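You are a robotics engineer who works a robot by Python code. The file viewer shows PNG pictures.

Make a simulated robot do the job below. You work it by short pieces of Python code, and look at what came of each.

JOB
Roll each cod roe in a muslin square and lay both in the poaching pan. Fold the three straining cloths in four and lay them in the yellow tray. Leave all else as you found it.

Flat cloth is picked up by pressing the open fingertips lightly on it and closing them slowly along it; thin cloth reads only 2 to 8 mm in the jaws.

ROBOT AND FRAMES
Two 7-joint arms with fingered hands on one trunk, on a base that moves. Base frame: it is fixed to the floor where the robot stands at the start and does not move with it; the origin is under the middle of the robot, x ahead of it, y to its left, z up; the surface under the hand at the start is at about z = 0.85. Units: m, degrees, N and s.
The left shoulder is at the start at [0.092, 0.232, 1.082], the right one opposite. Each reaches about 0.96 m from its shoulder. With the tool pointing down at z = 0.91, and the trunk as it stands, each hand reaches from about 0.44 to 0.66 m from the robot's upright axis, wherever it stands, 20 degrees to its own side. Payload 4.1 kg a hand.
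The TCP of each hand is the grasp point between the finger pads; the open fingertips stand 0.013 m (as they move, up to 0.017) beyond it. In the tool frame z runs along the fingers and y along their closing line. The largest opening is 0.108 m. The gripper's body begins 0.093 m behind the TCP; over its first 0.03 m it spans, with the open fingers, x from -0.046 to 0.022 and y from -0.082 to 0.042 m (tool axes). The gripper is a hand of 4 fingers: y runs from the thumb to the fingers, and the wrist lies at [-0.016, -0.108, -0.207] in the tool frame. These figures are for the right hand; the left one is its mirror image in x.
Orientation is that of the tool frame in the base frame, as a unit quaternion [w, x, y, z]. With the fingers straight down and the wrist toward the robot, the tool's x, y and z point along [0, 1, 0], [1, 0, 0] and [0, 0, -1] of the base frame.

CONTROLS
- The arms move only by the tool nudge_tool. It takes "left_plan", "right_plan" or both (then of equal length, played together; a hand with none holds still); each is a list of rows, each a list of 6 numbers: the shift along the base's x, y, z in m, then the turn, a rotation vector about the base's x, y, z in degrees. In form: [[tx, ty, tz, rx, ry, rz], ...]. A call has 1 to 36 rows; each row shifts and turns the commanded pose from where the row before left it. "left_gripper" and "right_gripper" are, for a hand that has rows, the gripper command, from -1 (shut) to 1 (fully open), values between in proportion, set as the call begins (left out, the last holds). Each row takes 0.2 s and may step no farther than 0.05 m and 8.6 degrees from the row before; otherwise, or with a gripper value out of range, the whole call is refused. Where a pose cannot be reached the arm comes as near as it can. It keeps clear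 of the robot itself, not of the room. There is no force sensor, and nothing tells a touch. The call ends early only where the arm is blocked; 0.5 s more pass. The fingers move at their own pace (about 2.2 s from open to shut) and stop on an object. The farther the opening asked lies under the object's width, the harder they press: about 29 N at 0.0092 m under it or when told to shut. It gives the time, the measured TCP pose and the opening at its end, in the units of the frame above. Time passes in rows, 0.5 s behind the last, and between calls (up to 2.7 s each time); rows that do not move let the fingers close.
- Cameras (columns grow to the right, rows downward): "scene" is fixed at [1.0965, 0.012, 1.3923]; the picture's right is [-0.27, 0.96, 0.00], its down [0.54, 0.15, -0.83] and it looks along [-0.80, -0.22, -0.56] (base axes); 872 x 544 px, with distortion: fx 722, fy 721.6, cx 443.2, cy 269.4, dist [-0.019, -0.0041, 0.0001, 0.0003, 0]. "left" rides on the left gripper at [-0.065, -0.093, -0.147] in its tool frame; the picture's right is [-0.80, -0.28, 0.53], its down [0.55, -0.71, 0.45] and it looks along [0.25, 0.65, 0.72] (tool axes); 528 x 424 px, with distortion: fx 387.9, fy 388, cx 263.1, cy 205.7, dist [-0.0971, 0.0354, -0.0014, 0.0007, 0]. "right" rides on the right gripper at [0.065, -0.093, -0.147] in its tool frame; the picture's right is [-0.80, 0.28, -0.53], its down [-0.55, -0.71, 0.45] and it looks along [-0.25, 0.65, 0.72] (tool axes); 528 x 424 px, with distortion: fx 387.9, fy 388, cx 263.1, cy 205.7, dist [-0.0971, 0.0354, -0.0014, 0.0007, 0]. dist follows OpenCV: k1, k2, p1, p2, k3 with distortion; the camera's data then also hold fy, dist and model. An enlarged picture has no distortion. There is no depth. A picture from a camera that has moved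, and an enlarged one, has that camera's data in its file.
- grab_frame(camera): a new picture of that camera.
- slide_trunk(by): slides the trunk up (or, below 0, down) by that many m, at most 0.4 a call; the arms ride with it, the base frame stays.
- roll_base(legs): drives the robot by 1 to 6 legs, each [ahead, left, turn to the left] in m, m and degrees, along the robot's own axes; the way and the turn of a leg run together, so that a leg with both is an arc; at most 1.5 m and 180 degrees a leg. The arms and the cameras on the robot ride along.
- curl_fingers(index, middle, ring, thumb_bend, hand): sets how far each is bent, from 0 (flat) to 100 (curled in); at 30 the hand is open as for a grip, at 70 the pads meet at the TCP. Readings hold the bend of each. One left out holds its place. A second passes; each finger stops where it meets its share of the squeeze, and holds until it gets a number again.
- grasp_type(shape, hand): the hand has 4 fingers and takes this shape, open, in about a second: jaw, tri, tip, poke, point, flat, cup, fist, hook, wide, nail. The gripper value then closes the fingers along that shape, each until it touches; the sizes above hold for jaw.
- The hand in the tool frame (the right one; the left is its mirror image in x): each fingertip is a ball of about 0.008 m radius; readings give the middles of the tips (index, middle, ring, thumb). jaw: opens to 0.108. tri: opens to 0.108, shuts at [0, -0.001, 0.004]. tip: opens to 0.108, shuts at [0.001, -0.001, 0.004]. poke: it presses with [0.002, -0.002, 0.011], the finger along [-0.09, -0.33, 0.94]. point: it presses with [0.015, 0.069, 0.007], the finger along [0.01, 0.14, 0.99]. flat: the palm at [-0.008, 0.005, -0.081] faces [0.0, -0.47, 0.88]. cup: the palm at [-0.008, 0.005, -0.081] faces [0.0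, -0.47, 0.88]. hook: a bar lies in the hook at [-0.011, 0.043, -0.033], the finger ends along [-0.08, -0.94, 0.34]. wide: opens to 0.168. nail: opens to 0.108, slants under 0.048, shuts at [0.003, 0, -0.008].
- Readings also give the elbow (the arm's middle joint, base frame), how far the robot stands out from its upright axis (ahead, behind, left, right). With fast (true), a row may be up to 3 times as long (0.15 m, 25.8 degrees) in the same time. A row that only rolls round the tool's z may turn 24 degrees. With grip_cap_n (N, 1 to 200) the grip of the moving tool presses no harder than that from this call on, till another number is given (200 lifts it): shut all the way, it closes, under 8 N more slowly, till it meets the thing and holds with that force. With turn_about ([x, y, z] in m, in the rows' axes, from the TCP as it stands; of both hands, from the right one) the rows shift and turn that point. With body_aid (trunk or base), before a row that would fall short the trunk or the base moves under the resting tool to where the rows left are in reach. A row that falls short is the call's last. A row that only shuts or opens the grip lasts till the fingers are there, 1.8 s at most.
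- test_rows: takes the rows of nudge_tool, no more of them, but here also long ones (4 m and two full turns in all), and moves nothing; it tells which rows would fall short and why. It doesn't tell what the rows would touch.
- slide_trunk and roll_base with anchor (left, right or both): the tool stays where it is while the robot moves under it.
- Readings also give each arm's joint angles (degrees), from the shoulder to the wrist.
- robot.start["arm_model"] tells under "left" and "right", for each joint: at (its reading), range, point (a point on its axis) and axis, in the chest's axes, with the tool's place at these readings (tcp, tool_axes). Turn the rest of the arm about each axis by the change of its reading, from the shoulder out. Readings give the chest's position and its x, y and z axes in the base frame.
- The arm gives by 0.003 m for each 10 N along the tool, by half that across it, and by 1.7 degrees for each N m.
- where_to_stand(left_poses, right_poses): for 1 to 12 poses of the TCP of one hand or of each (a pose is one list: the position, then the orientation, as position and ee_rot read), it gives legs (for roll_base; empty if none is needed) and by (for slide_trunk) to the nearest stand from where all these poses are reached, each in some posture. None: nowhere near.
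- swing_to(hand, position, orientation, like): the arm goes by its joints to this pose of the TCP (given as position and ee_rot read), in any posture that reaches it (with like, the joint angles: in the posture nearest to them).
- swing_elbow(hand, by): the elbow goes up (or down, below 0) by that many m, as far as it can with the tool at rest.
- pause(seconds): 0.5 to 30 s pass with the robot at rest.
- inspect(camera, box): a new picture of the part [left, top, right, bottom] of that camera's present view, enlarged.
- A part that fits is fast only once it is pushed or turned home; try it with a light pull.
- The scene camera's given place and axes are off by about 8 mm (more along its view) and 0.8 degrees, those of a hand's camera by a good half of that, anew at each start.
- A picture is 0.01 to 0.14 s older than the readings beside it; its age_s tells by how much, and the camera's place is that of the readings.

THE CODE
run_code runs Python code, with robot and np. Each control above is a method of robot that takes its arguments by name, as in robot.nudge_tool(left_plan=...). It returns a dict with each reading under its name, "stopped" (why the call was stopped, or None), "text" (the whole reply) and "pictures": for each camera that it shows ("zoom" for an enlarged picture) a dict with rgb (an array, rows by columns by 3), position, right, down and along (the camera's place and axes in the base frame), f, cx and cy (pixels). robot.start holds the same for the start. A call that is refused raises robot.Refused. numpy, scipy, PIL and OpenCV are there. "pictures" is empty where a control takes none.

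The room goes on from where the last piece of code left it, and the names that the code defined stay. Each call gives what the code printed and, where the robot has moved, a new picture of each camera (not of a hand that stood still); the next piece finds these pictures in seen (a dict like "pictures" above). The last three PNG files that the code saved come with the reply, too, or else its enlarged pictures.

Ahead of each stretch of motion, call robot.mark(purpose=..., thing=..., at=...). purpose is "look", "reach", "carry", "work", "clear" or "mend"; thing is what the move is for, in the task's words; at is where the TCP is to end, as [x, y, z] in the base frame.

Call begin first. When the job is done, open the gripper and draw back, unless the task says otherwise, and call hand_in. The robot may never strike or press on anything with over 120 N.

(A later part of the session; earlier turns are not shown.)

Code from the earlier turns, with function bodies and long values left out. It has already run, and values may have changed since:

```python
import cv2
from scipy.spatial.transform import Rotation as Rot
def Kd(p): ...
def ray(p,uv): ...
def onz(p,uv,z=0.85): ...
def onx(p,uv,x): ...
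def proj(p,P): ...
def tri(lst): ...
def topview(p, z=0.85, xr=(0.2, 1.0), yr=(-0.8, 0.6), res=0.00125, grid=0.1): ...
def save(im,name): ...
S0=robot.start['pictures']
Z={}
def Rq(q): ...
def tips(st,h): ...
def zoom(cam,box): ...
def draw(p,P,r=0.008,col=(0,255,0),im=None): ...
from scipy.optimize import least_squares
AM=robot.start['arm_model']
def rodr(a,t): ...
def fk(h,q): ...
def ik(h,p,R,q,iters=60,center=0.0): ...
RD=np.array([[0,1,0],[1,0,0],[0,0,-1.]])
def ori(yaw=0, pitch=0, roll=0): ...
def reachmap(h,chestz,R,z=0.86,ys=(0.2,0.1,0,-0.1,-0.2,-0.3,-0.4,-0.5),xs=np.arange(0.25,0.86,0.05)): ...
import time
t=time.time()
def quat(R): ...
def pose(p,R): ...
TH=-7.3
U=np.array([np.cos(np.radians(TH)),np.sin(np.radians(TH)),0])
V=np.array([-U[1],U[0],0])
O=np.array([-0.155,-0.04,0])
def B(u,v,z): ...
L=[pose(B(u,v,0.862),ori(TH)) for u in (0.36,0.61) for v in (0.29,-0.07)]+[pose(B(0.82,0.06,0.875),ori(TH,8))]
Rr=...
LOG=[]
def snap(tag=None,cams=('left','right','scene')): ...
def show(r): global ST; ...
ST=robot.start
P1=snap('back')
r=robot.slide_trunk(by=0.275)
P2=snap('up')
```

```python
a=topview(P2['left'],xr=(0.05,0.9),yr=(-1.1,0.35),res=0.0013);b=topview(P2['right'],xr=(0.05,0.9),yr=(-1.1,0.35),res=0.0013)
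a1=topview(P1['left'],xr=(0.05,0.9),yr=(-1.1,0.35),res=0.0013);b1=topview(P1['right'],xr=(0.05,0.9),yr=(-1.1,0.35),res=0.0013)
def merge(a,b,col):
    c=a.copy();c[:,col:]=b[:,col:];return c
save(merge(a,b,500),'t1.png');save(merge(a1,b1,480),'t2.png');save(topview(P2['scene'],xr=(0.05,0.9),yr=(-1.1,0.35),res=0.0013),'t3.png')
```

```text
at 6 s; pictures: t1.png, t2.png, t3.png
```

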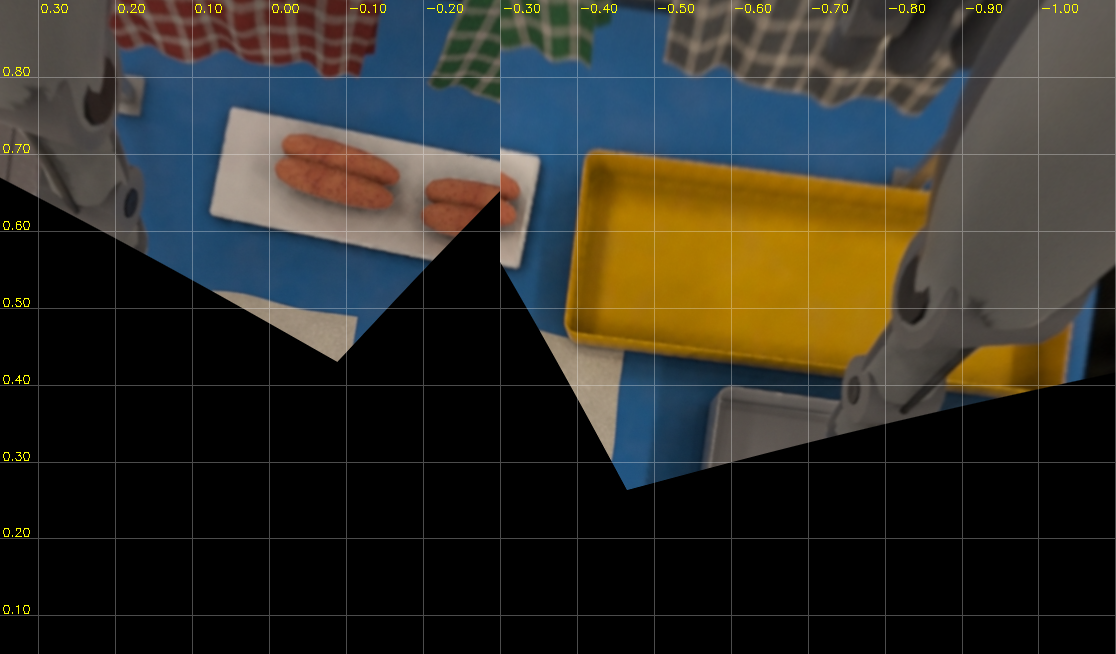

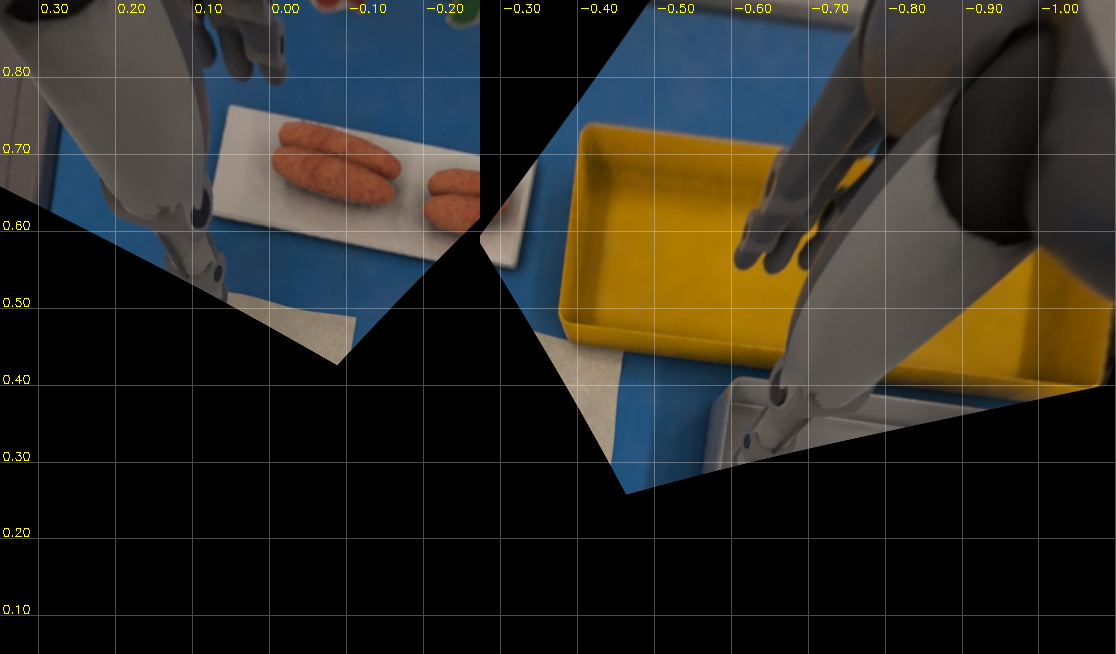

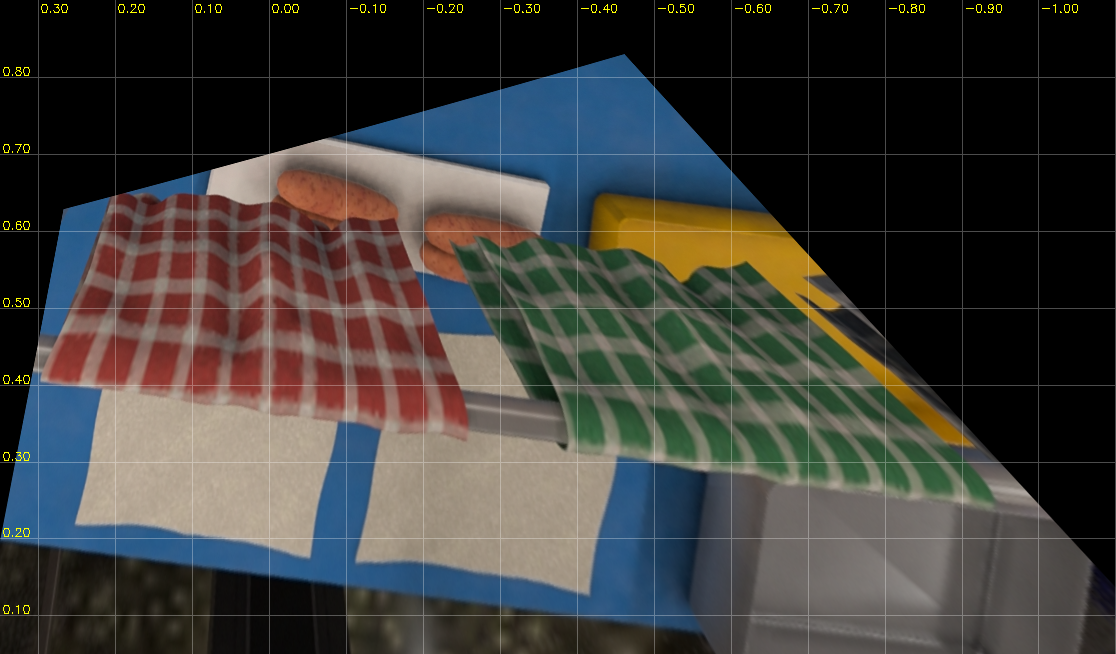

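```python
def crop(p,c,half=24,s=6,gain=1.4):
    x0,y0=int(c[0])-half,int(c[1])-half
    M=np.array([[s,0,-x0*s],[0,s,-y0*s]],float)
    im=cv2.warpAffine(np.ascontiguousarray(p['rgb']),M,(2*half*s,2*half*s),flags=cv2.INTER_CUBIC)
    im=np.clip(im*gain,0,255).astype(np.uint8)
    for k in range(x0,x0+2*half):
        if k%10==0: cv2.line(im,((k-x0)*s,0),((k-x0)*s,8),(255,255,0),1); cv2.putText(im,str(k),((k-x0)*s+2,18),0,0.35,(255,255,0),1)
    for k in range(y0,y0+2*half):
        if k%10==0: cv2.line(im,(0,(k-y0)*s),(8,(k-y0)*s),(255,255,0),1); cv2.putText(im,str(k),(10,(k-y0)*s+4),0,0.35,(255,255,0),1)
    cx,cy=int(round((c[0]-x0)*s)),int(round((c[1]-y0)*s))
    cv2.drawMarker(im,(cx,cy),(0,255,255),cv2.MARKER_CROSS,9,1)
    return im
def sheet(items,ncol=6,half=16,s=6):
    ims=[]
    for name,p,c in items:
        im=crop(p,c,half,s); cv2.putText(im,name,(30,im.shape[0]-5),0,0.45,(255,255,255),1); ims.append(im)
    while len(ims)%ncol: ims.append(np.zeros_like(ims[0]))
    return np.vstack([np.hstack(ims[i:i+ncol]) for i in range(0,len(ims),ncol)])
PICS={'l0':S0['left'],'r0':S0['right'],'l1':P1['left'],'r1':P1['right'],'l2':P2['left'],'r2':P2['right'],'s':P2['scene']}
OBS={'BFL':{'l0':(392,256),'l1':(237,234),'l2':(324,292)},
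'BNL':{'l0':(441,403),'l2':(350,366)},
'BFR':{'r0':(145,178),'r2':(74,133),'s':(204,428)},
'BNR':{'r0':(17,287),'r1':(26,45),'r2':(12,186)},
'MBfr':{'l1':(495,336),'l2':(510,373)},
'GnL':{'l1':(355,62),'l2':(424,195),'s':(348,402)},
'GtL':{'l2':(399,131),'s':(321,252)},
'GnR':{'r0':(288,168),'r2':(135,108)},
'GtR':{'r0':(479,14),'r2':(188,44),'s':(28,182)},
'RtR':{'l2':(355,163),'s':(404,270)},
'RfR':{'l1':(296,110),'l2':(383,222),'s':(403,436)},
'KnL':{'r2':(181,132),'s':(39,299)},
}
items=[(k+' '+c,PICS[c],uv) for k,o in OBS.items() for c,uv in o.items()]
save(sheet(items),'t1.png')
for k,o in OBS.items(): print(k,tri([(PICS[c],uv) for c,uv in o.items()]))
z1=zoom('left',[220,40,528,290]);z2=zoom('right',[0,0,340,270])
save(np.hstack([z1['rgb'][:420],z2['rgb'][:420]]),'t2.png')
```

```text
BFL (array([0.7555, 0.0475, 0.8593]), [0.002346093371431385, 0.0007883197884226344, 0.001569722138885028])
BNL (array([0.6182, 0.0749, 0.8659]), [0.001019842752528623, 0.0010198427525286503])
BFR (array([ 0.6755, -0.3526,  0.8674]), [0.0027100231889337686, 0.004880293004295656, 0.0032761669438079143])
BNR (array([ 0.5389, -0.3263,  0.8673]), [0.0026636026299839332, 0.0014974066464076964, 0.003983486982887629])
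MBfr (array([ 0.4887, -0.1136,  0.841 ]), [2.0791678196501923e-05, 2.0791678196437135e-05])
GnL (array([ 0.7127, -0.178 ,  0.9847]), [0.00114764708757642, 0.004562701163521003, 0.005090306666687553])
GtL (array([ 0.7174, -0.185 ,  1.1295]), [0.005758566672278387, 0.005758566672278343])
GnR (array([ 0.6661, -0.4305,  0.9953]), [0.009618290768491404, 0.009618290768491512])
GtR (array([ 0.6878, -0.4494,  1.1311]), [0.001907434299924694, 0.0037459260358987828, 0.0025684156370302195])
RtR (array([ 0.7241, -0.1227,  1.1291]), [0.005130759488782958, 0.005130759488782956])
RfR (array([ 0.7283, -0.1146,  0.9758]), [0.005132305842636841, 0.0019410153040243662, 0.007062037289386341])
KnL (array([ 0.6764, -0.4997,  0.9982]), [0.004026153329957128, 0.004026153329957062])
at 6 s; pictures: t1.png, t2.png
```

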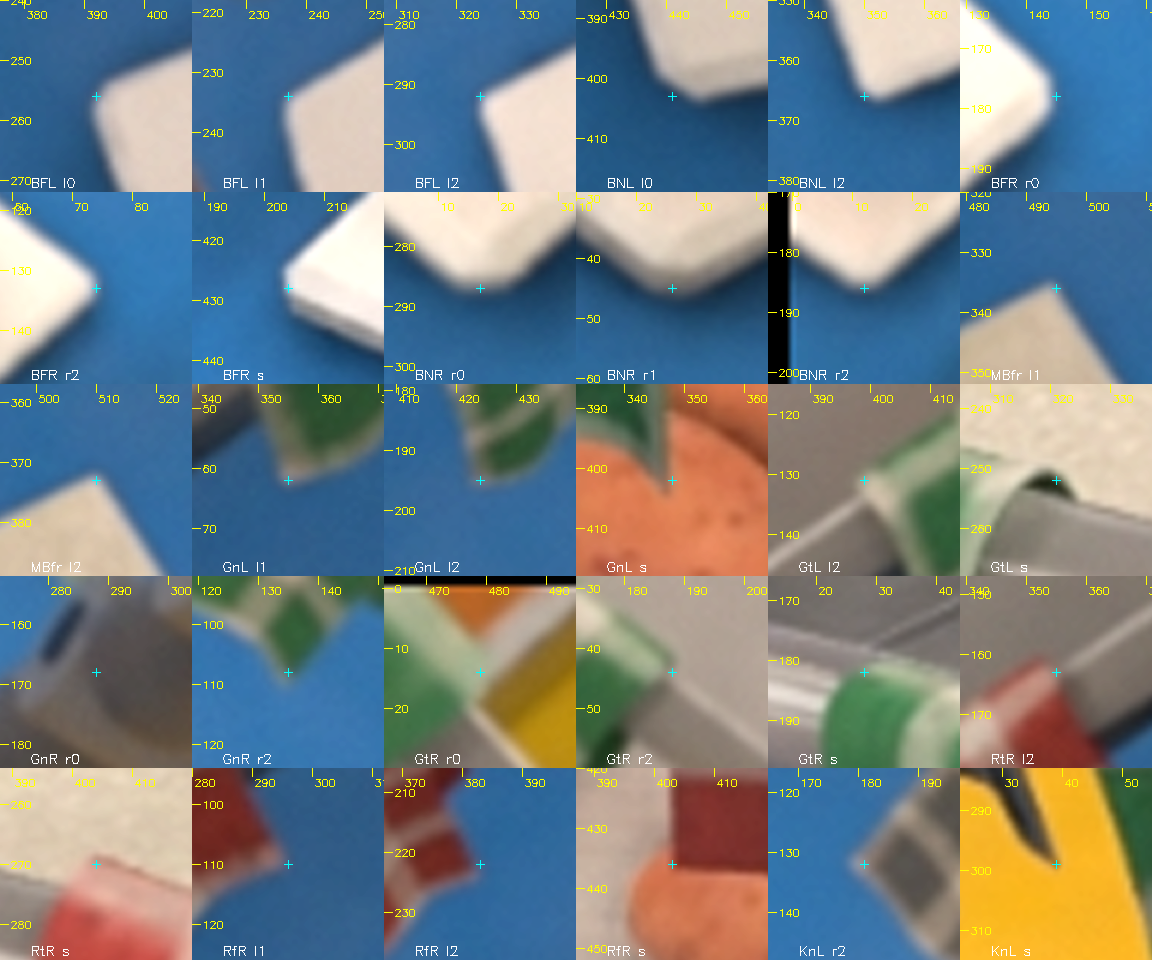

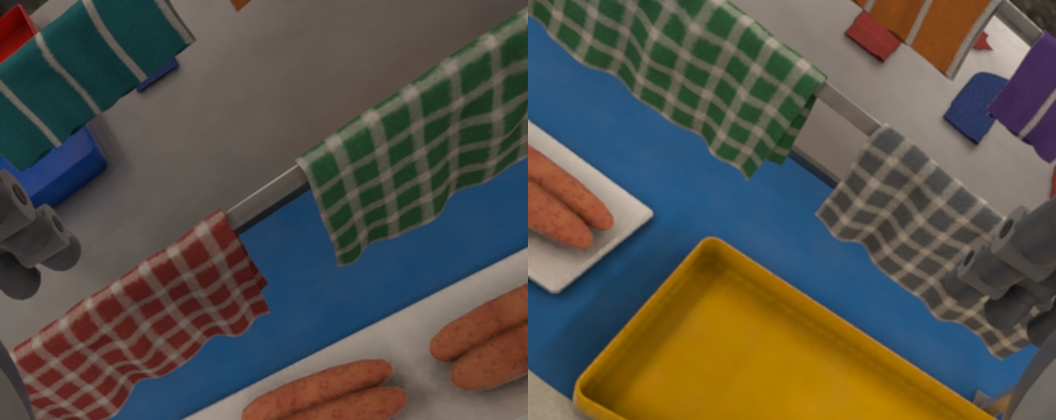

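```python
OBS={'BFL':{'l0':(391.5,254.5),'l1':(236,234),'l2':(324,291.5)},
'BNL':{'l0':(440,401),'l2':(350,364.5)},
'BFR':{'r0':(145.5,176),'r2':(74.5,132),'s':(203.5,426)},
'BNR':{'r0':(16.5,285),'r1':(26,42),'r2':(12,185)},
'MBfr':{'l1':(494.5,335),'l2':(510,371.5)},
'GnL':{'l1':(354,62.5),'l2':(423.5,196),'s':(348.5,404)},
'GtL':{'l2':(398.5,131),'s':(319,251)},
'GtR':{'r0':(479,14),'r2':(187.5,42),'s':(29,181)},
'RtR':{'l2':(354.5,161),'s':(404,268.5)},
'RfR':{'l1':(295.5,110),'l2':(383,223.5),'s':(403,437)},
'KnL':{'r2':(179,131.5),'s':(39,299.5)},
}
ZC={'BFL':'b','BNL':'b','BFR':'b','BNR':'b','MBfr':'t'}
CAL={'l':np.zeros(6),'r':np.zeros(6),'s':np.zeros(6)}
def corr(p,c,x=None):
    x=CAL[c[0]] if x is None else x
    Rc=np.stack([p['right'],p['down'],p['along']],1)
    R2=Rc@Rot.from_rotvec(x[:3]).as_matrix()
    q=dict(p);q['right'],q['down'],q['along']=R2.T;q['position']=np.array(p['position'])+Rc@x[3:]
    return q
def bundle(zt=0.85,szt=0.003):
    names=list(OBS)
    X0=np.array([tri([(PICS[c],uv) for c,uv in OBS[k].items()])[0] for k in names])
    def f(x):
        cal={'l':x[0:6],'r':x[6:12],'s':x[12:18]};zz={'t':x[18],'b':x[19]};X=x[20:].reshape(-1,3);res=[]
        C={c:corr(p,c,cal[c[0]]) for c,p in PICS.items()}
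        for k,Xk in zip(names,X):
            for c,uv in OBS[k].items():
                sg=np.hypot(0.7,0.0008*C[c]['f']/np.linalg.norm(Xk-C[c]['position']))*(2 if k[1:2]=='t' else 1)
                res+=list((proj(C[c],Xk)[0]-uv)/sg)
            if k in ZC: res.append((Xk[2]-zz[ZC[k]])/0.0007)
        for c in 'lr': res+=list(cal[c][:3]/np.radians(0.4))+list(cal[c][3:]/0.0035)
        res+=list(cal['s'][:3]/np.radians(0.6))+list(cal['s'][3:]/np.array([0.006,0.006,0.01]))
        res.append((zz['t']-zt)/szt); res.append((zz['b']-zz['t']-0.01)/0.003)
        return np.array(res)
    s=least_squares(f,np.r_[np.zeros(18),zt,zt+0.01,X0.ravel()],loss='soft_l1',x_scale=0.01)
    x=s.x;CAL.update({'l':x[0:6],'r':x[6:12],'s':x[12:18]})
    print('cost',s.cost,'n',len(s.fun),'zt,zb',x[18:20])
    for c in CAL: print(c,np.degrees(CAL[c][:3]),CAL[c][3:])
    return dict(zip(names,x[20:].reshape(-1,3)))
PT=bundle()
for k in PT: print(k,PT[k])
C={c:corr(p,c) for c,p in PICS.items()}
O=np.array([-0.155,-0.0426,0])
def toB(P):
    P=np.array(P,float).reshape(-1,3)-O; return np.stack([P@U,P@V,P[:,2]],1)
print('muslin corners',toB(onz(C['s'],[(349,189),(529,227),(569,234),(796,281)],0.851)))
print('edge',toB(onz(C['s'],[(281,167),(871,285),(700,250)])))
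zz=zoom('scene',[0,90,290,271]);Z['pan']=zz
a=topview(C['l1'],z=0.877,xr=(0.55,0.76),yr=(-0.36,0.04),res=0.0004,grid=0.02)
b=topview(C['l2'],z=0.877,xr=(0.55,0.76),yr=(-0.36,0.04),res=0.0004,grid=0.02)
c=topview(C['r0'],z=0.877,xr=(0.55,0.76),yr=(-0.36,0.04),res=0.0004,grid=0.02)
d=topview(C['s'],z=0.877,xr=(0.55,0.76),yr=(-0.36,0.04),res=0.0004,grid=0.02)
save(np.vstack([a,merge(b,c,800)]),'t1.png');save(d,'t2.png');save(zz['rgb'],'t3.png')
```

```text
cost 25.339509754283817 n 81 zt,zb [0.8513 0.8625]
l [-0.5405 -0.1408  0.1268] [0.0004 0.0014 0.0009]
r [-0.6825 -0.6469 -0.4821] [0.0008 0.0002 0.0007]
s [-0.0762  0.1203 -0.6705] [-0.0033 -0.0008  0.0035]
BFL [0.7495 0.0514 0.8624]
BNL [0.6163 0.0791 0.8625]
BFR [ 0.6704 -0.3525  0.8624]
BNR [ 0.5336 -0.3247  0.8626]
MBfr [ 0.4848 -0.1093  0.8513]
GnL [ 0.7112 -0.1743  0.9804]
GtL [ 0.7167 -0.1841  1.1268]
GtR [ 0.6863 -0.4486  1.1257]
RtR [ 0.723  -0.1218  1.1284]
RfR [ 0.7223 -0.1062  0.9743]
KnL [ 0.6736 -0.4989  0.9891]
muslin corners [[ 0.3378 -0.329   0.851 ]
 [ 0.3351 -0.0284  0.851 ]
 [ 0.3305  0.0309  0.851 ]
 [ 0.325   0.3392  0.851 ]]
edge [[ 0.3127 -0.4747  0.85  ]
 [ 0.2923  0.4324  0.85  ]
 [ 0.2957  0.212   0.85  ]]
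at 6 s; pictures: t1.png, t2.png, t3.png
```

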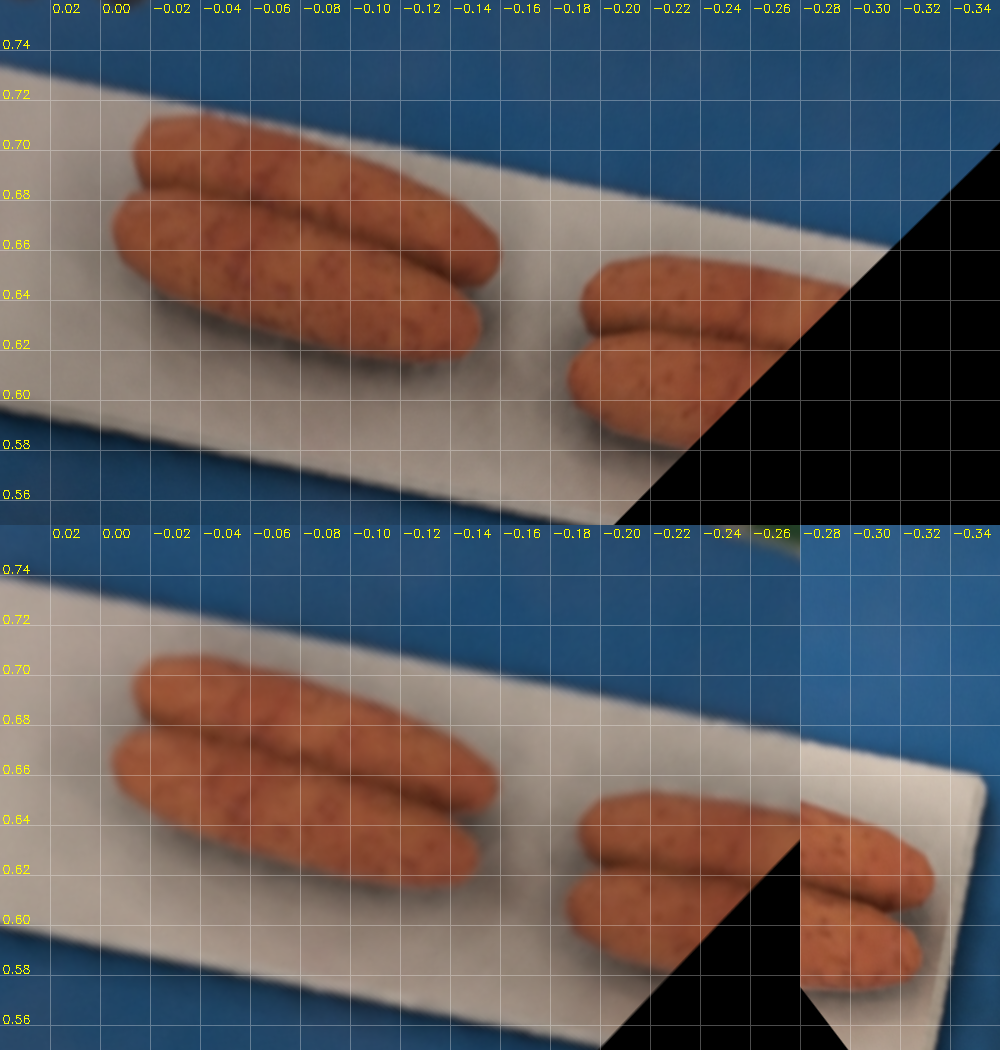

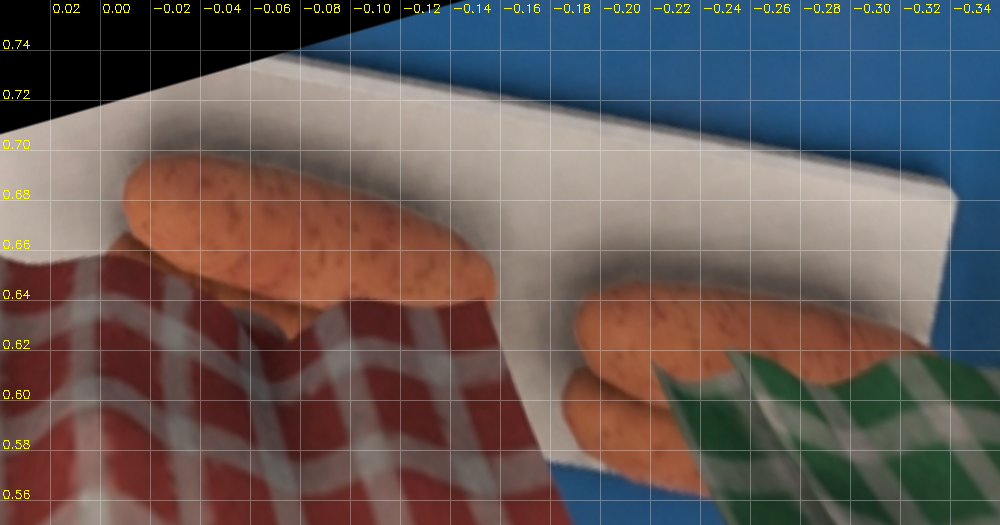

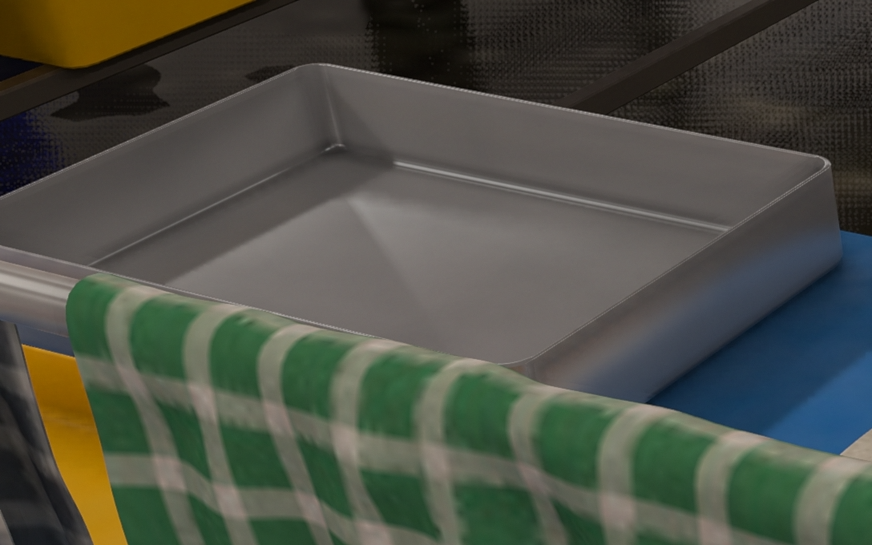

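```python
zp=corr(Z['pan'],'s')
X,e=tri([(zp,(518,362)),(C['r1'],(242,297)),(C['r2'],(138,352))]);print('pan far-left rim',X,e,toB(X))
for z in (0.90,0.905,0.91):
    print(z,toB(onz(zp,[(518,362),(830,160),(315,64),(0,197),(0,246)],z)))
print('pan bottom',toB(onz(zp,[(843,263),(650,402),(336,148),(88,264),(726,231)],0.852)))
X,e=tri([(C['r0'],(213,216)),(C['r1'],(169,14)),(C['r2'],(111,149))]);print('tray far-left rim',X,e,toB(X))
X,e=tri([(C['r1'],(50,116)),(C['r2'],(25,248))]);print('tray near-left rim',X,e,toB(X))
for z in (0.89,0.895): print(toB(onz(C['r2'],[(111,149),(25,248),(300,272),(228,372),(366,385),(361,420)],z)))
print('roes',toB([[0.656,-0.082,0.884],[0.610,-0.260,0.883]]))
print('rail',toB([PT[k] for k in ('RtR','GtL','GtR','GnL','RfR','KnL','MBfr')]))
def topB(p,z=0.85,ur=(0.25,1.0),vr=(-1.0,0.5),res=0.0013,grid=0.1):
    q=dict(p);Rm=np.stack([U,V,[0,0,1]])
    q['position']=Rm@(np.array(p['position'])-O)
    for k in ('right','down','along'): q[k]=Rm@np.array(p[k])
    return topview(q,z,ur,vr,res,grid)
a=topB(C['s'],0.851,(0.28,0.72),(-0.45,0.42),0.0008,0.05)
b=merge(topB(C['l2'],0.851,(0.28,0.72),(-0.45,0.42),0.0008,0.05),topB(C['r1'],0.851,(0.28,0.72),(-0.45,0.42),0.0008,0.05),700)
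save(np.vstack([a,b]),'t1.png')
```

```text
pan far-left rim [ 0.3709 -0.5757  0.9116] [0.0030423913820452567, 0.0017807970281070297, 0.0013569694203257978] [[ 0.5893 -0.4619  0.9116]]
0.9 [[ 0.5741 -0.4739  0.9   ]
 [ 0.3215 -0.4719  0.9   ]
 [ 0.3305 -0.8351  0.9   ]
 [ 0.5433 -0.8446  0.9   ]
 [ 0.5851 -0.7945  0.9   ]]
0.905 [[ 0.5808 -0.467   0.905 ]
 [ 0.3307 -0.465   0.905 ]
 [ 0.3396 -0.8245  0.905 ]
 [ 0.5503 -0.8339  0.905 ]
 [ 0.5917 -0.7842  0.905 ]]
0.91 [[ 0.5875 -0.46    0.91  ]
 [ 0.34   -0.4581  0.91  ]
 [ 0.3488 -0.8139  0.91  ]
 [ 0.5573 -0.8231  0.91  ]
 [ 0.5983 -0.774   0.91  ]]
pan bottom [[ 0.3469 -0.453   0.852 ]
 [ 0.5153 -0.4539  0.852 ]
 [ 0.3419 -0.823   0.852 ]
 [ 0.5181 -0.8299  0.852 ]
 [ 0.34   -0.5364  0.852 ]]
tray far-left rim [ 0.6519 -0.4184  0.8938] [0.0010100617833985871, 0.0024473836160261568, 0.0014526438087202743] [[ 0.8481 -0.2702  0.8938]]
tray near-left rim [ 0.4413 -0.3933  0.9058] [4.692722969894016e-05, 4.6927229698889154e-05] [[ 0.636  -0.2721  0.9058]]
[[ 0.8517 -0.2707  0.89  ]
 [ 0.6412 -0.2692  0.89  ]
 [ 0.8549 -0.6699  0.89  ]
 [ 0.6291 -0.6011  0.89  ]
 [ 0.7222 -0.868   0.89  ]
 [ 0.66   -0.8682  0.89  ]]
[[ 0.8481 -0.2716  0.895 ]
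 [ 0.6396 -0.2701  0.895 ]
 [ 0.8513 -0.6672  0.895 ]
 [ 0.6275 -0.5989  0.895 ]
 [ 0.7198 -0.8634  0.895 ]
 [ 0.6582 -0.8636  0.895 ]]
roes [[ 0.8094  0.064   0.884 ]
 [ 0.7864 -0.1184  0.883 ]]
rail [[ 0.8809  0.033   1.1284]
 [ 0.8826 -0.0296  1.1268]
 [ 0.8861 -0.2958  1.1257]
 [ 0.8759 -0.0206  0.9804]
 [ 0.8782  0.0484  0.9743]
 [ 0.8799 -0.3474  0.9891]
 [ 0.6431  0.0151  0.8513]]
at 6 s; pictures: t1.png
```

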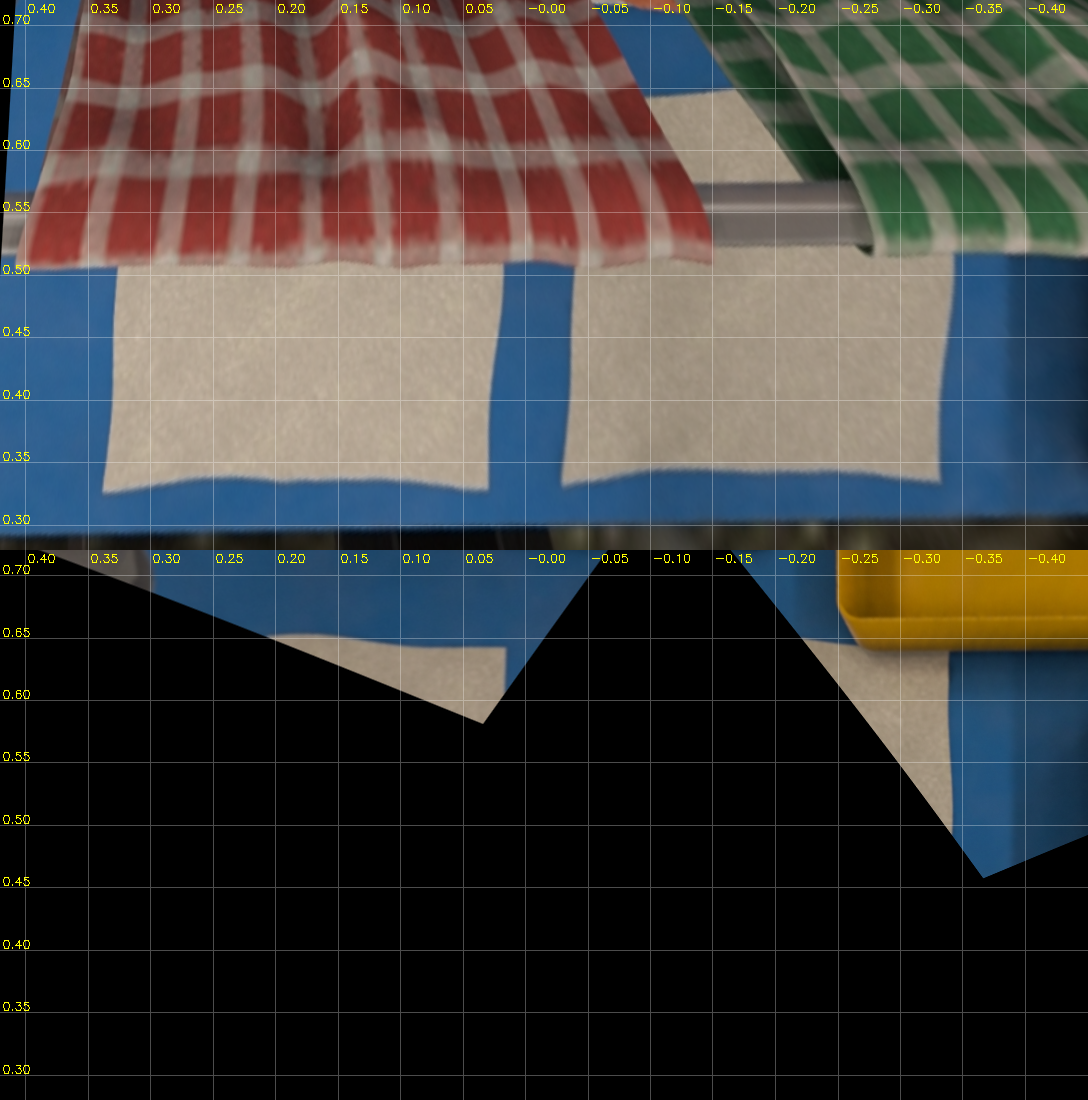

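```python
from scipy.interpolate import PchipInterpolator, CubicHermiteSpline
def B(u,v,z): return O+u*U+v*V+np.array([0,0,z])
def ypr(R):
    e=Rot.from_matrix(R@RD.T).as_euler('ZYX',degrees=True); return np.array([e[0]-TH,-e[1],e[2]])
def K2P(k): return B(*k[:3]), ori(TH+k[3],k[4],k[5])
def meas(h,st=None):
    st=ST if st is None else st
    return np.r_[toB(st[h+'_position'])[0],ypr(Rq(st[h+'_ee_rot']))]
CMD={}
def sync(*hs):
    for h in (hs or ('left','right')): CMD[h]=meas(h)
def interp(k0,keys):
    # keys: list of (row index, [u,v,z,yaw,pitch,roll]); smooth monotone path through them
    t=np.array([0]+[k[0] for k in keys],float); Y=np.array([k0]+[list(k[1])+[0]*(6-len(k[1])) for k in keys],float)
    if len(t)>2:
        d=PchipInterpolator(t,Y).derivative()(t)
    else: d=np.zeros_like(Y)
    d[0]=0.5*(Y[1]-Y[0])/(t[1]-t[0]); d[-1]=0.3*(Y[-1]-Y[-2])/(t[-1]-t[-2])
    return CubicHermiteSpline(t,Y,d)(np.arange(0,int(t[-1])+1))
def torows(path):
    rows=[];P=[K2P(k) for k in path]
    for (p0,R0),(p1,R1) in zip(P[:-1],P[1:]):
        rows.append([float(x) for x in np.r_[p1-p0,Rot.from_matrix(R1@R0.T).as_rotvec(degrees=True)]])
    return rows
def build(left=None,right=None):
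    paths={h:interp(CMD[h],k) for h,k in (('left',left),('right',right)) if k is not None}
    n=max(len(p) for p in paths.values())
    for h in paths: paths[h]=np.vstack([paths[h]]+[paths[h][-1:]]*(n-len(paths[h])))
    rows={h:torows(p) for h,p in paths.items()}
    for h,r in rows.items():
        r=np.array(r); a=np.linalg.norm(r[:,:3],axis=1).max(); b=np.linalg.norm(r[:,3:],axis=1).max()
        if a>0.0499 or b>8.55: print('!! too fast',h,round(a,4),round(b,2))
    return paths,rows
def test(left=None,right=None):
    paths,rows=build(left,right)
    r=robot.test_rows(**{h+'_plan':x for h,x in rows.items()}); print('TEST:',r['text'][:700]); return paths
def showB(r):
    global ST
    ST=r
    print('t',r['time_s'],'stopped',r['stopped'],'chest z',r['chest position'][2])
    for h in ('left','right'):
        m=meas(h); print(' ',h,m[:3],np.round(m[3:],1),'err mm',np.round(1000*(m-CMD[h])[:3],1),'w',r[h+'_gripper_width'],'bend',r[h+'_bend'],'q',r[h+'_joint angles'])
def go(left=None,right=None,lg=None,rg=None,**kw):
    paths,rows=build(left,right)
    args={h+'_plan':x for h,x in rows.items()}
    if lg is not None: args['left_gripper']=float(lg)
    if rg is not None: args['right_gripper']=float(rg)
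    r=robot.nudge_tool(**args,**kw)
    for h in paths: CMD[h]=paths[h][-1].copy()
    showB(r)
    extra=[l for l in r['text'].split('\n') if not any(l.startswith(s) for s in ('time_s','left_','right_','trunk','robot x','stands','chest'))]
    if extra: print('  >>',' | '.join(extra))
    return r
def G(w): return 2*w/0.1077-1
def mark(purpose,thing,k): robot.mark(purpose=purpose,thing=thing,at=[float(x) for x in B(*k[:3])])
sync();print(CMD)
gL=[0.809,0.060,0.884,-6.7,3,0]; gR=[0.786,-0.114,0.884,0,3,0]
preL=[0.765,0.066,0.955,-6.7,18,0]; preR=[0.745,-0.120,0.955,0,18,0]
test(left=[(9,[0.72,0.08,1.08,-5,14,0]),(14,preL),(17,[0.797,0.061,0.915,-6.7,12,0]),(20,gL)],right=[(9,[0.69,-0.2,1.07,0,14,0]),(14,preR),(17,[0.775,-0.114,0.915,0,12,0]),(20,gR)]);
```

```text
{'left': array([ 0.6678,  0.0927,  1.3543,  0.0817, -0.086 ,  0.0758]), 'right': array([ 0.5516, -0.4324,  1.2912, -0.08  , -0.2478,  0.0652])}
TEST: every row is in reach
left fingertips at the last pose, as now bent (base frame): [[0.71, -0.108, 0.884], [0.716, -0.089, 0.884], [0.72, -0.072, 0.888], [0.596, -0.062, 0.88]]
right fingertips at the last pose, as now bent (base frame): [[0.67, -0.252, 0.885], [0.668, -0.271, 0.885], [0.666, -0.289, 0.889], [0.547, -0.253, 0.88]]
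at 6 s; pictures: scene
```

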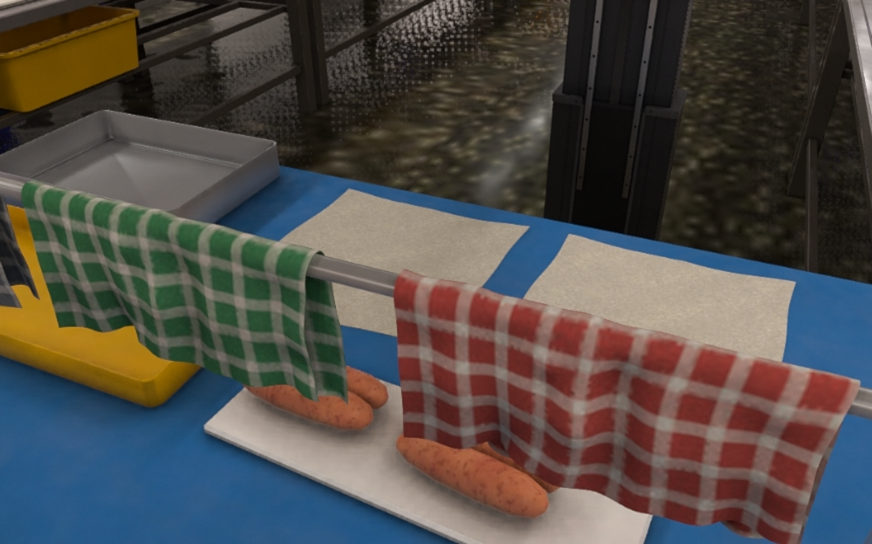

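```python
preL=[0.765,0.072,0.95,-6.7,16,0]; preR=[0.745,-0.124,0.95,0,16,0]
mark('reach','cod roe',preR)
r=go(left=[(9,[0.715,0.09,1.06,-5,12,0]),(14,preL)],right=[(9,[0.68,-0.19,1.06,0,12,0]),(14,preR)],lg=G(0.10),rg=G(0.10))
P3=snap('pre')
PICS['l3']=P3['left'];PICS['r3']=P3['right']
def roepts(c,yaw,L):
    a=np.radians(yaw);d=np.array([-np.sin(a),np.cos(a),0]);n=np.array([np.cos(a),np.sin(a),0])
    return np.array([np.array(c)+s*0.0155*n+t*(L/2-0.015)*d for s in(-1,1) for t in (-1,0,1)])
RP=np.vstack([roepts([0.656,-0.082,0.884],-14,0.152),roepts([0.610,-0.260,0.883],-7.3,0.143)])
save(np.hstack([draw(corr(P3['left'],'l'),RP,0.018),draw(corr(P3['right'],'r'),RP,0.018)]),'t1.png')
```

```text
t 9.9 stopped None chest z 1.333
  left [0.7629 0.0736 0.9518] [-6.8 16.   0. ] err mm [-2.1  1.6  1.8] w 0.1001 bend [33.0, 33.0, 33.0, 33.0] q [66.8, 37.0, -74.4, 80.0, -154.5, 50.8, -107.2]
  right [ 0.7435 -0.1233  0.9494] [ 0.2 16.2  0.1] err mm [-1.5  0.7 -0.6] w 0.1001 bend [33.0, 33.0, 33.0, 33.0] q [37.2, 27.1, -49.0, 91.4, -0.2, -64.8, 62.9]
  >> left joints allow a turn about the tool's z of: [30.0, -120.0] | right joints allow a turn about the tool's z of: [40.0, -70.0]
at 10 s; pictures: scene, right, left, t1.png
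```

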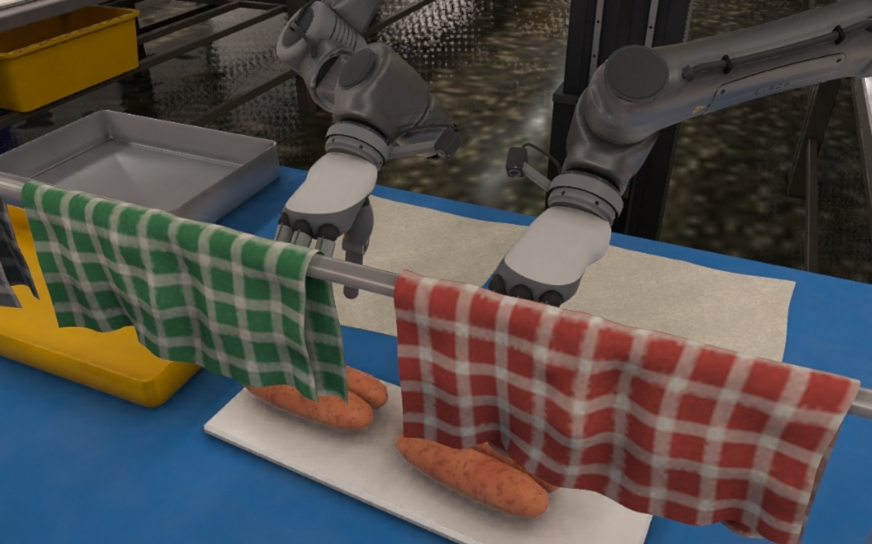

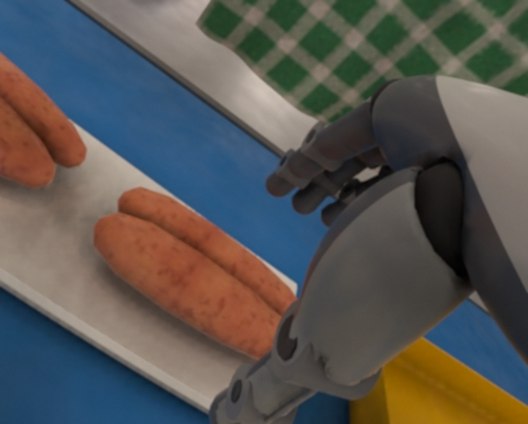

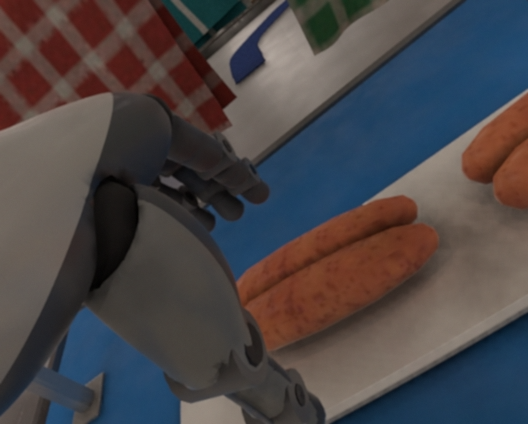

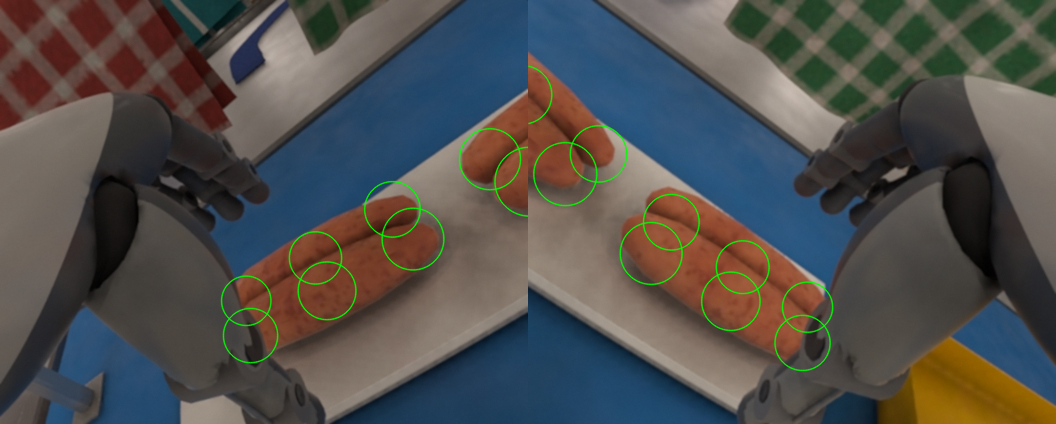

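```python
gL=[0.810,0.060,0.883,-6.7,3,0]; gR=[0.788,-0.114,0.883,0,3,0]
mark('reach','cod roe',gR)
r=go(left=[(3,[0.797,0.063,0.922,-6.7,13,0]),(7,gL)],right=[(3,[0.776,-0.116,0.922,0,13,0]),(7,gR)])
P4=snap('at roe')
if r['stopped'] is None and all(np.abs((meas(h)-CMD[h])[:3]).max()<0.005 for h in CMD):
    r=go(left=[(1,gL)],right=[(1,gR)],lg=-1,rg=-1,grip_cap_n=8)
save(np.hstack([P4['left']['rgb'],P4['right']['rgb']]),'t1.png')
```

```text
t 11.8 stopped None chest z 1.3337
  left [0.8078 0.0611 0.8834] [-7.1  3.1 -0.3] err mm [-2.2  1.1  0.4] w 0.1001 bend [33.0, 33.0, 33.0, 33.0] q [68.5, 23.4, -76.3, 44.5, -126.6, 38.5, -135.9]
  right [ 0.7853 -0.1124  0.8843] [0.2 2.9 0. ] err mm [-2.7  1.6  1.3] w 0.1001 bend [33.0, 33.0, 33.0, 33.0] q [45.7, 20.2, -50.0, 68.8, 15.6, -59.7, 54.7]
  >> left joints allow a turn about the tool's z of: [10.0, -50.0] | right joints allow a turn about the tool's z of: [30.0, -70.0]
t 14.7 stopped None chest z 1.3331
  left [0.8076 0.0613 0.8834] [-6.9  2.9  0. ] err mm [-2.4  1.3  0.4] w 0.0664 bend [44.0, 43.0, 44.0, 48.0] q [68.7, 23.2, -76.5, 44.4, -126.6, 38.9, -135.9]
  right [ 0.7858 -0.1132  0.8832] [0.2 3.2 0.1] err mm [-2.2  0.8  0.2] w 0.0666 bend [43.0, 44.0, 46.0, 48.0] q [45.5, 20.2, -50.0, 69.0, 15.4, -59.6, 54.8]
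  >> left joints allow a turn about the tool's z of: [10.0, -50.0] | right joints allow a turn about the tool's z of: [30.0, -70.0]
at 15 s; pictures: scene, right, left, t1.png
```

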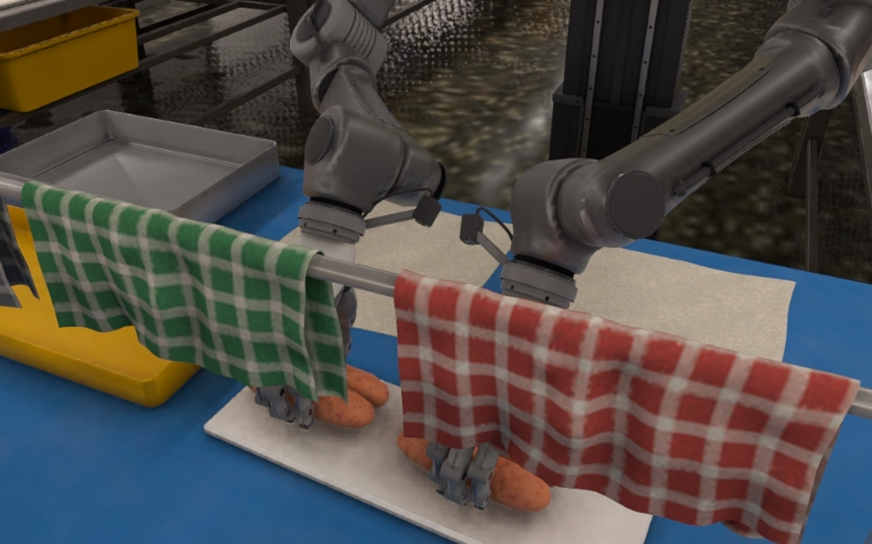

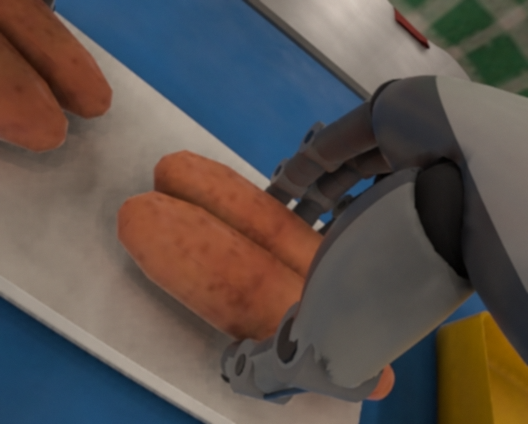

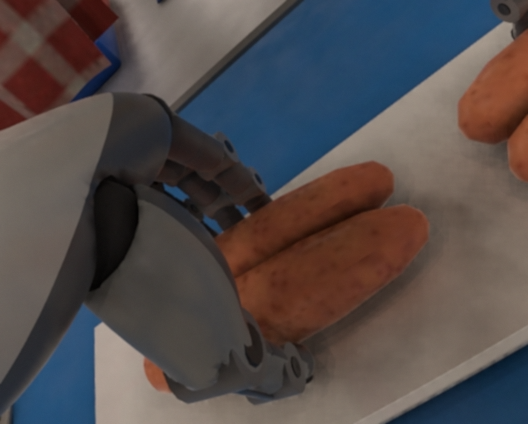

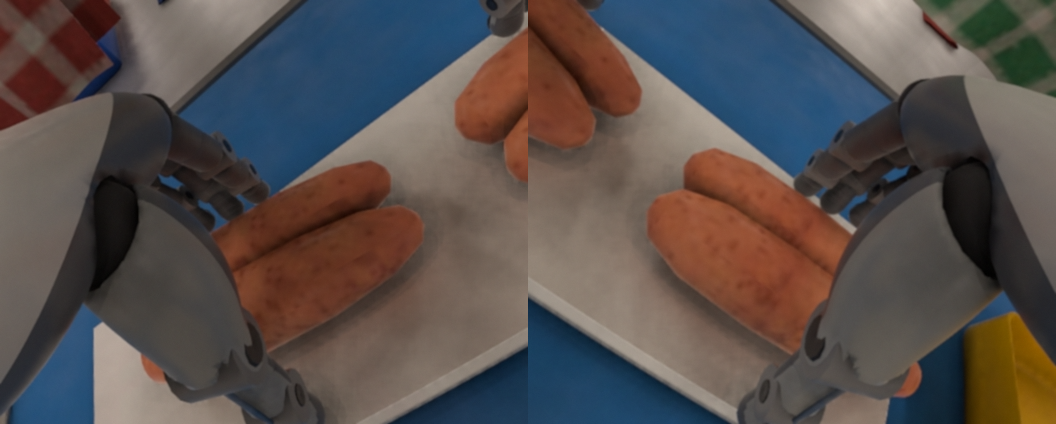

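```python
plL=[0.53,0.173,0.8745,0,3,0]; plR=[0.53,-0.174,0.8745,0,3,0]
mark('carry','cod roe',plR)
r=go(left=[(3,[0.803,0.061,0.903,-6.5,3,0]),(6,[0.755,0.07,0.92,-5,3,0])],right=[(3,[0.781,-0.114,0.903,0,3,0]),(6,[0.735,-0.116,0.92,0,3,0])])
test(left=[(5,[0.60,0.14,0.925,-1,3,0]),(8,[0.535,0.171,0.897,0,3,0]),(11,plL)],right=[(5,[0.59,-0.14,0.925,0,3,0]),(8,[0.535,-0.172,0.897,0,3,0]),(11,plR)]);
```

```text
t 17.1 stopped None chest z 1.3319
  left [0.753  0.0718 0.9213] [-5.   3.  -0.1] err mm [-2.   1.8  1.3] w 0.0657 bend [44.0, 43.0, 44.0, 48.0] q [69.4, 33.5, -77.2, 69.1, -135.6, 50.6, -118.6]
  right [ 0.7319 -0.1146  0.9212] [0.2 3.  0.1] err mm [-3.1  1.4  1.2] w 0.0667 bend [43.0, 44.0, 46.0, 48.0] q [40.9, 25.4, -49.0, 87.6, 14.1, -71.1, 57.6]
  >> left joints allow a turn about the tool's z of: [20.0, -90.0] | right joints allow a turn about the tool's z of: [40.0, -110.0]
TEST: every row is in reach
left fingertips at the last pose, as now bent (base frame): [[0.432, 0.049, 0.874], [0.436, 0.068, 0.874], [0.438, 0.084, 0.878], [0.354, 0.072, 0.87]]
right fingertips at the last pose, as now bent (base frame): [[0.39, -0.277, 0.874], [0.388, -0.296, 0.874], [0.384, -0.312, 0.878], [0.308, -0.28, 0.87]]
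at 17 s; pictures: scene, right, left
```

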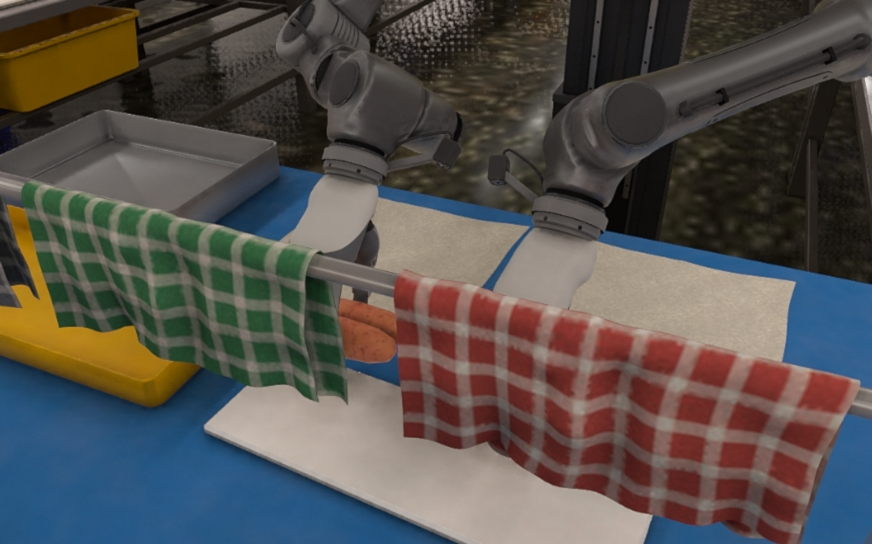

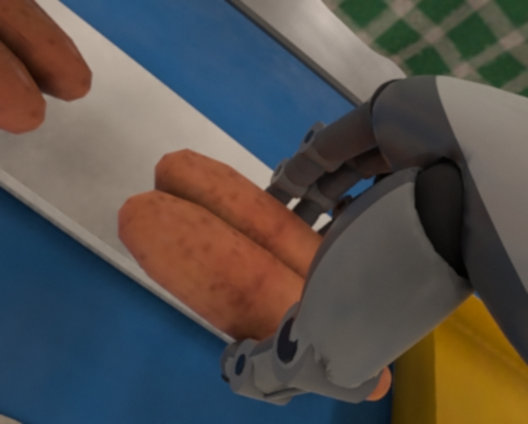

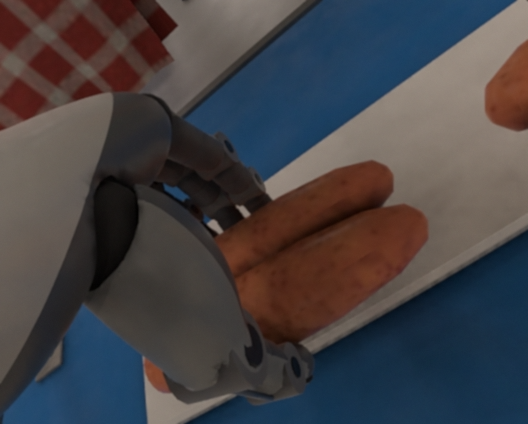

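```python
plL=[0.529,0.172,0.8735,0,3,0]; plR=[0.529,-0.176,0.8735,0,3,0]
mark('carry','cod roe',plR)
r=go(left=[(5,[0.60,0.14,0.922,-1,3,0]),(8,[0.535,0.170,0.896,0,3,0]),(12,plL)],right=[(5,[0.59,-0.14,0.922,0,3,0]),(8,[0.535,-0.174,0.896,0,3,0]),(12,plR)])
P5=snap('placed')
a=topB(corr(P5['left'],'l'),0.852,(0.40,0.75),(-0.40,0.40),0.0008,0.05);b=topB(corr(P5['right'],'r'),0.852,(0.40,0.75),(-0.40,0.40),0.0008,0.05)
save(np.vstack([a,b]),'t1.png')
```

```text
t 20.8 stopped None chest z 1.3329
  left [0.5273 0.1733 0.8744] [ 0.   3.3 -0.3] err mm [-1.7  1.3  0.9] w 0.0657 bend [44.0, 43.0, 44.0, 48.0] q [54.2, 54.0, -81.2, 116.3, -159.7, 69.0, -89.2]
  right [ 0.5283 -0.1737  0.8738] [0.2 3.  0.1] err mm [-0.7  2.3  0.3] w 0.0667 bend [43.0, 44.0, 46.0, 48.0] q [15.3, 37.9, -52.2, 119.3, -1.1, -76.6, 65.0]
  >> left joints allow a turn about the tool's z of: [120.0, -340.0] | right joints allow a turn about the tool's z of: [80.0, -310.0]
at 21 s; pictures: scene, right, left, t1.png
```

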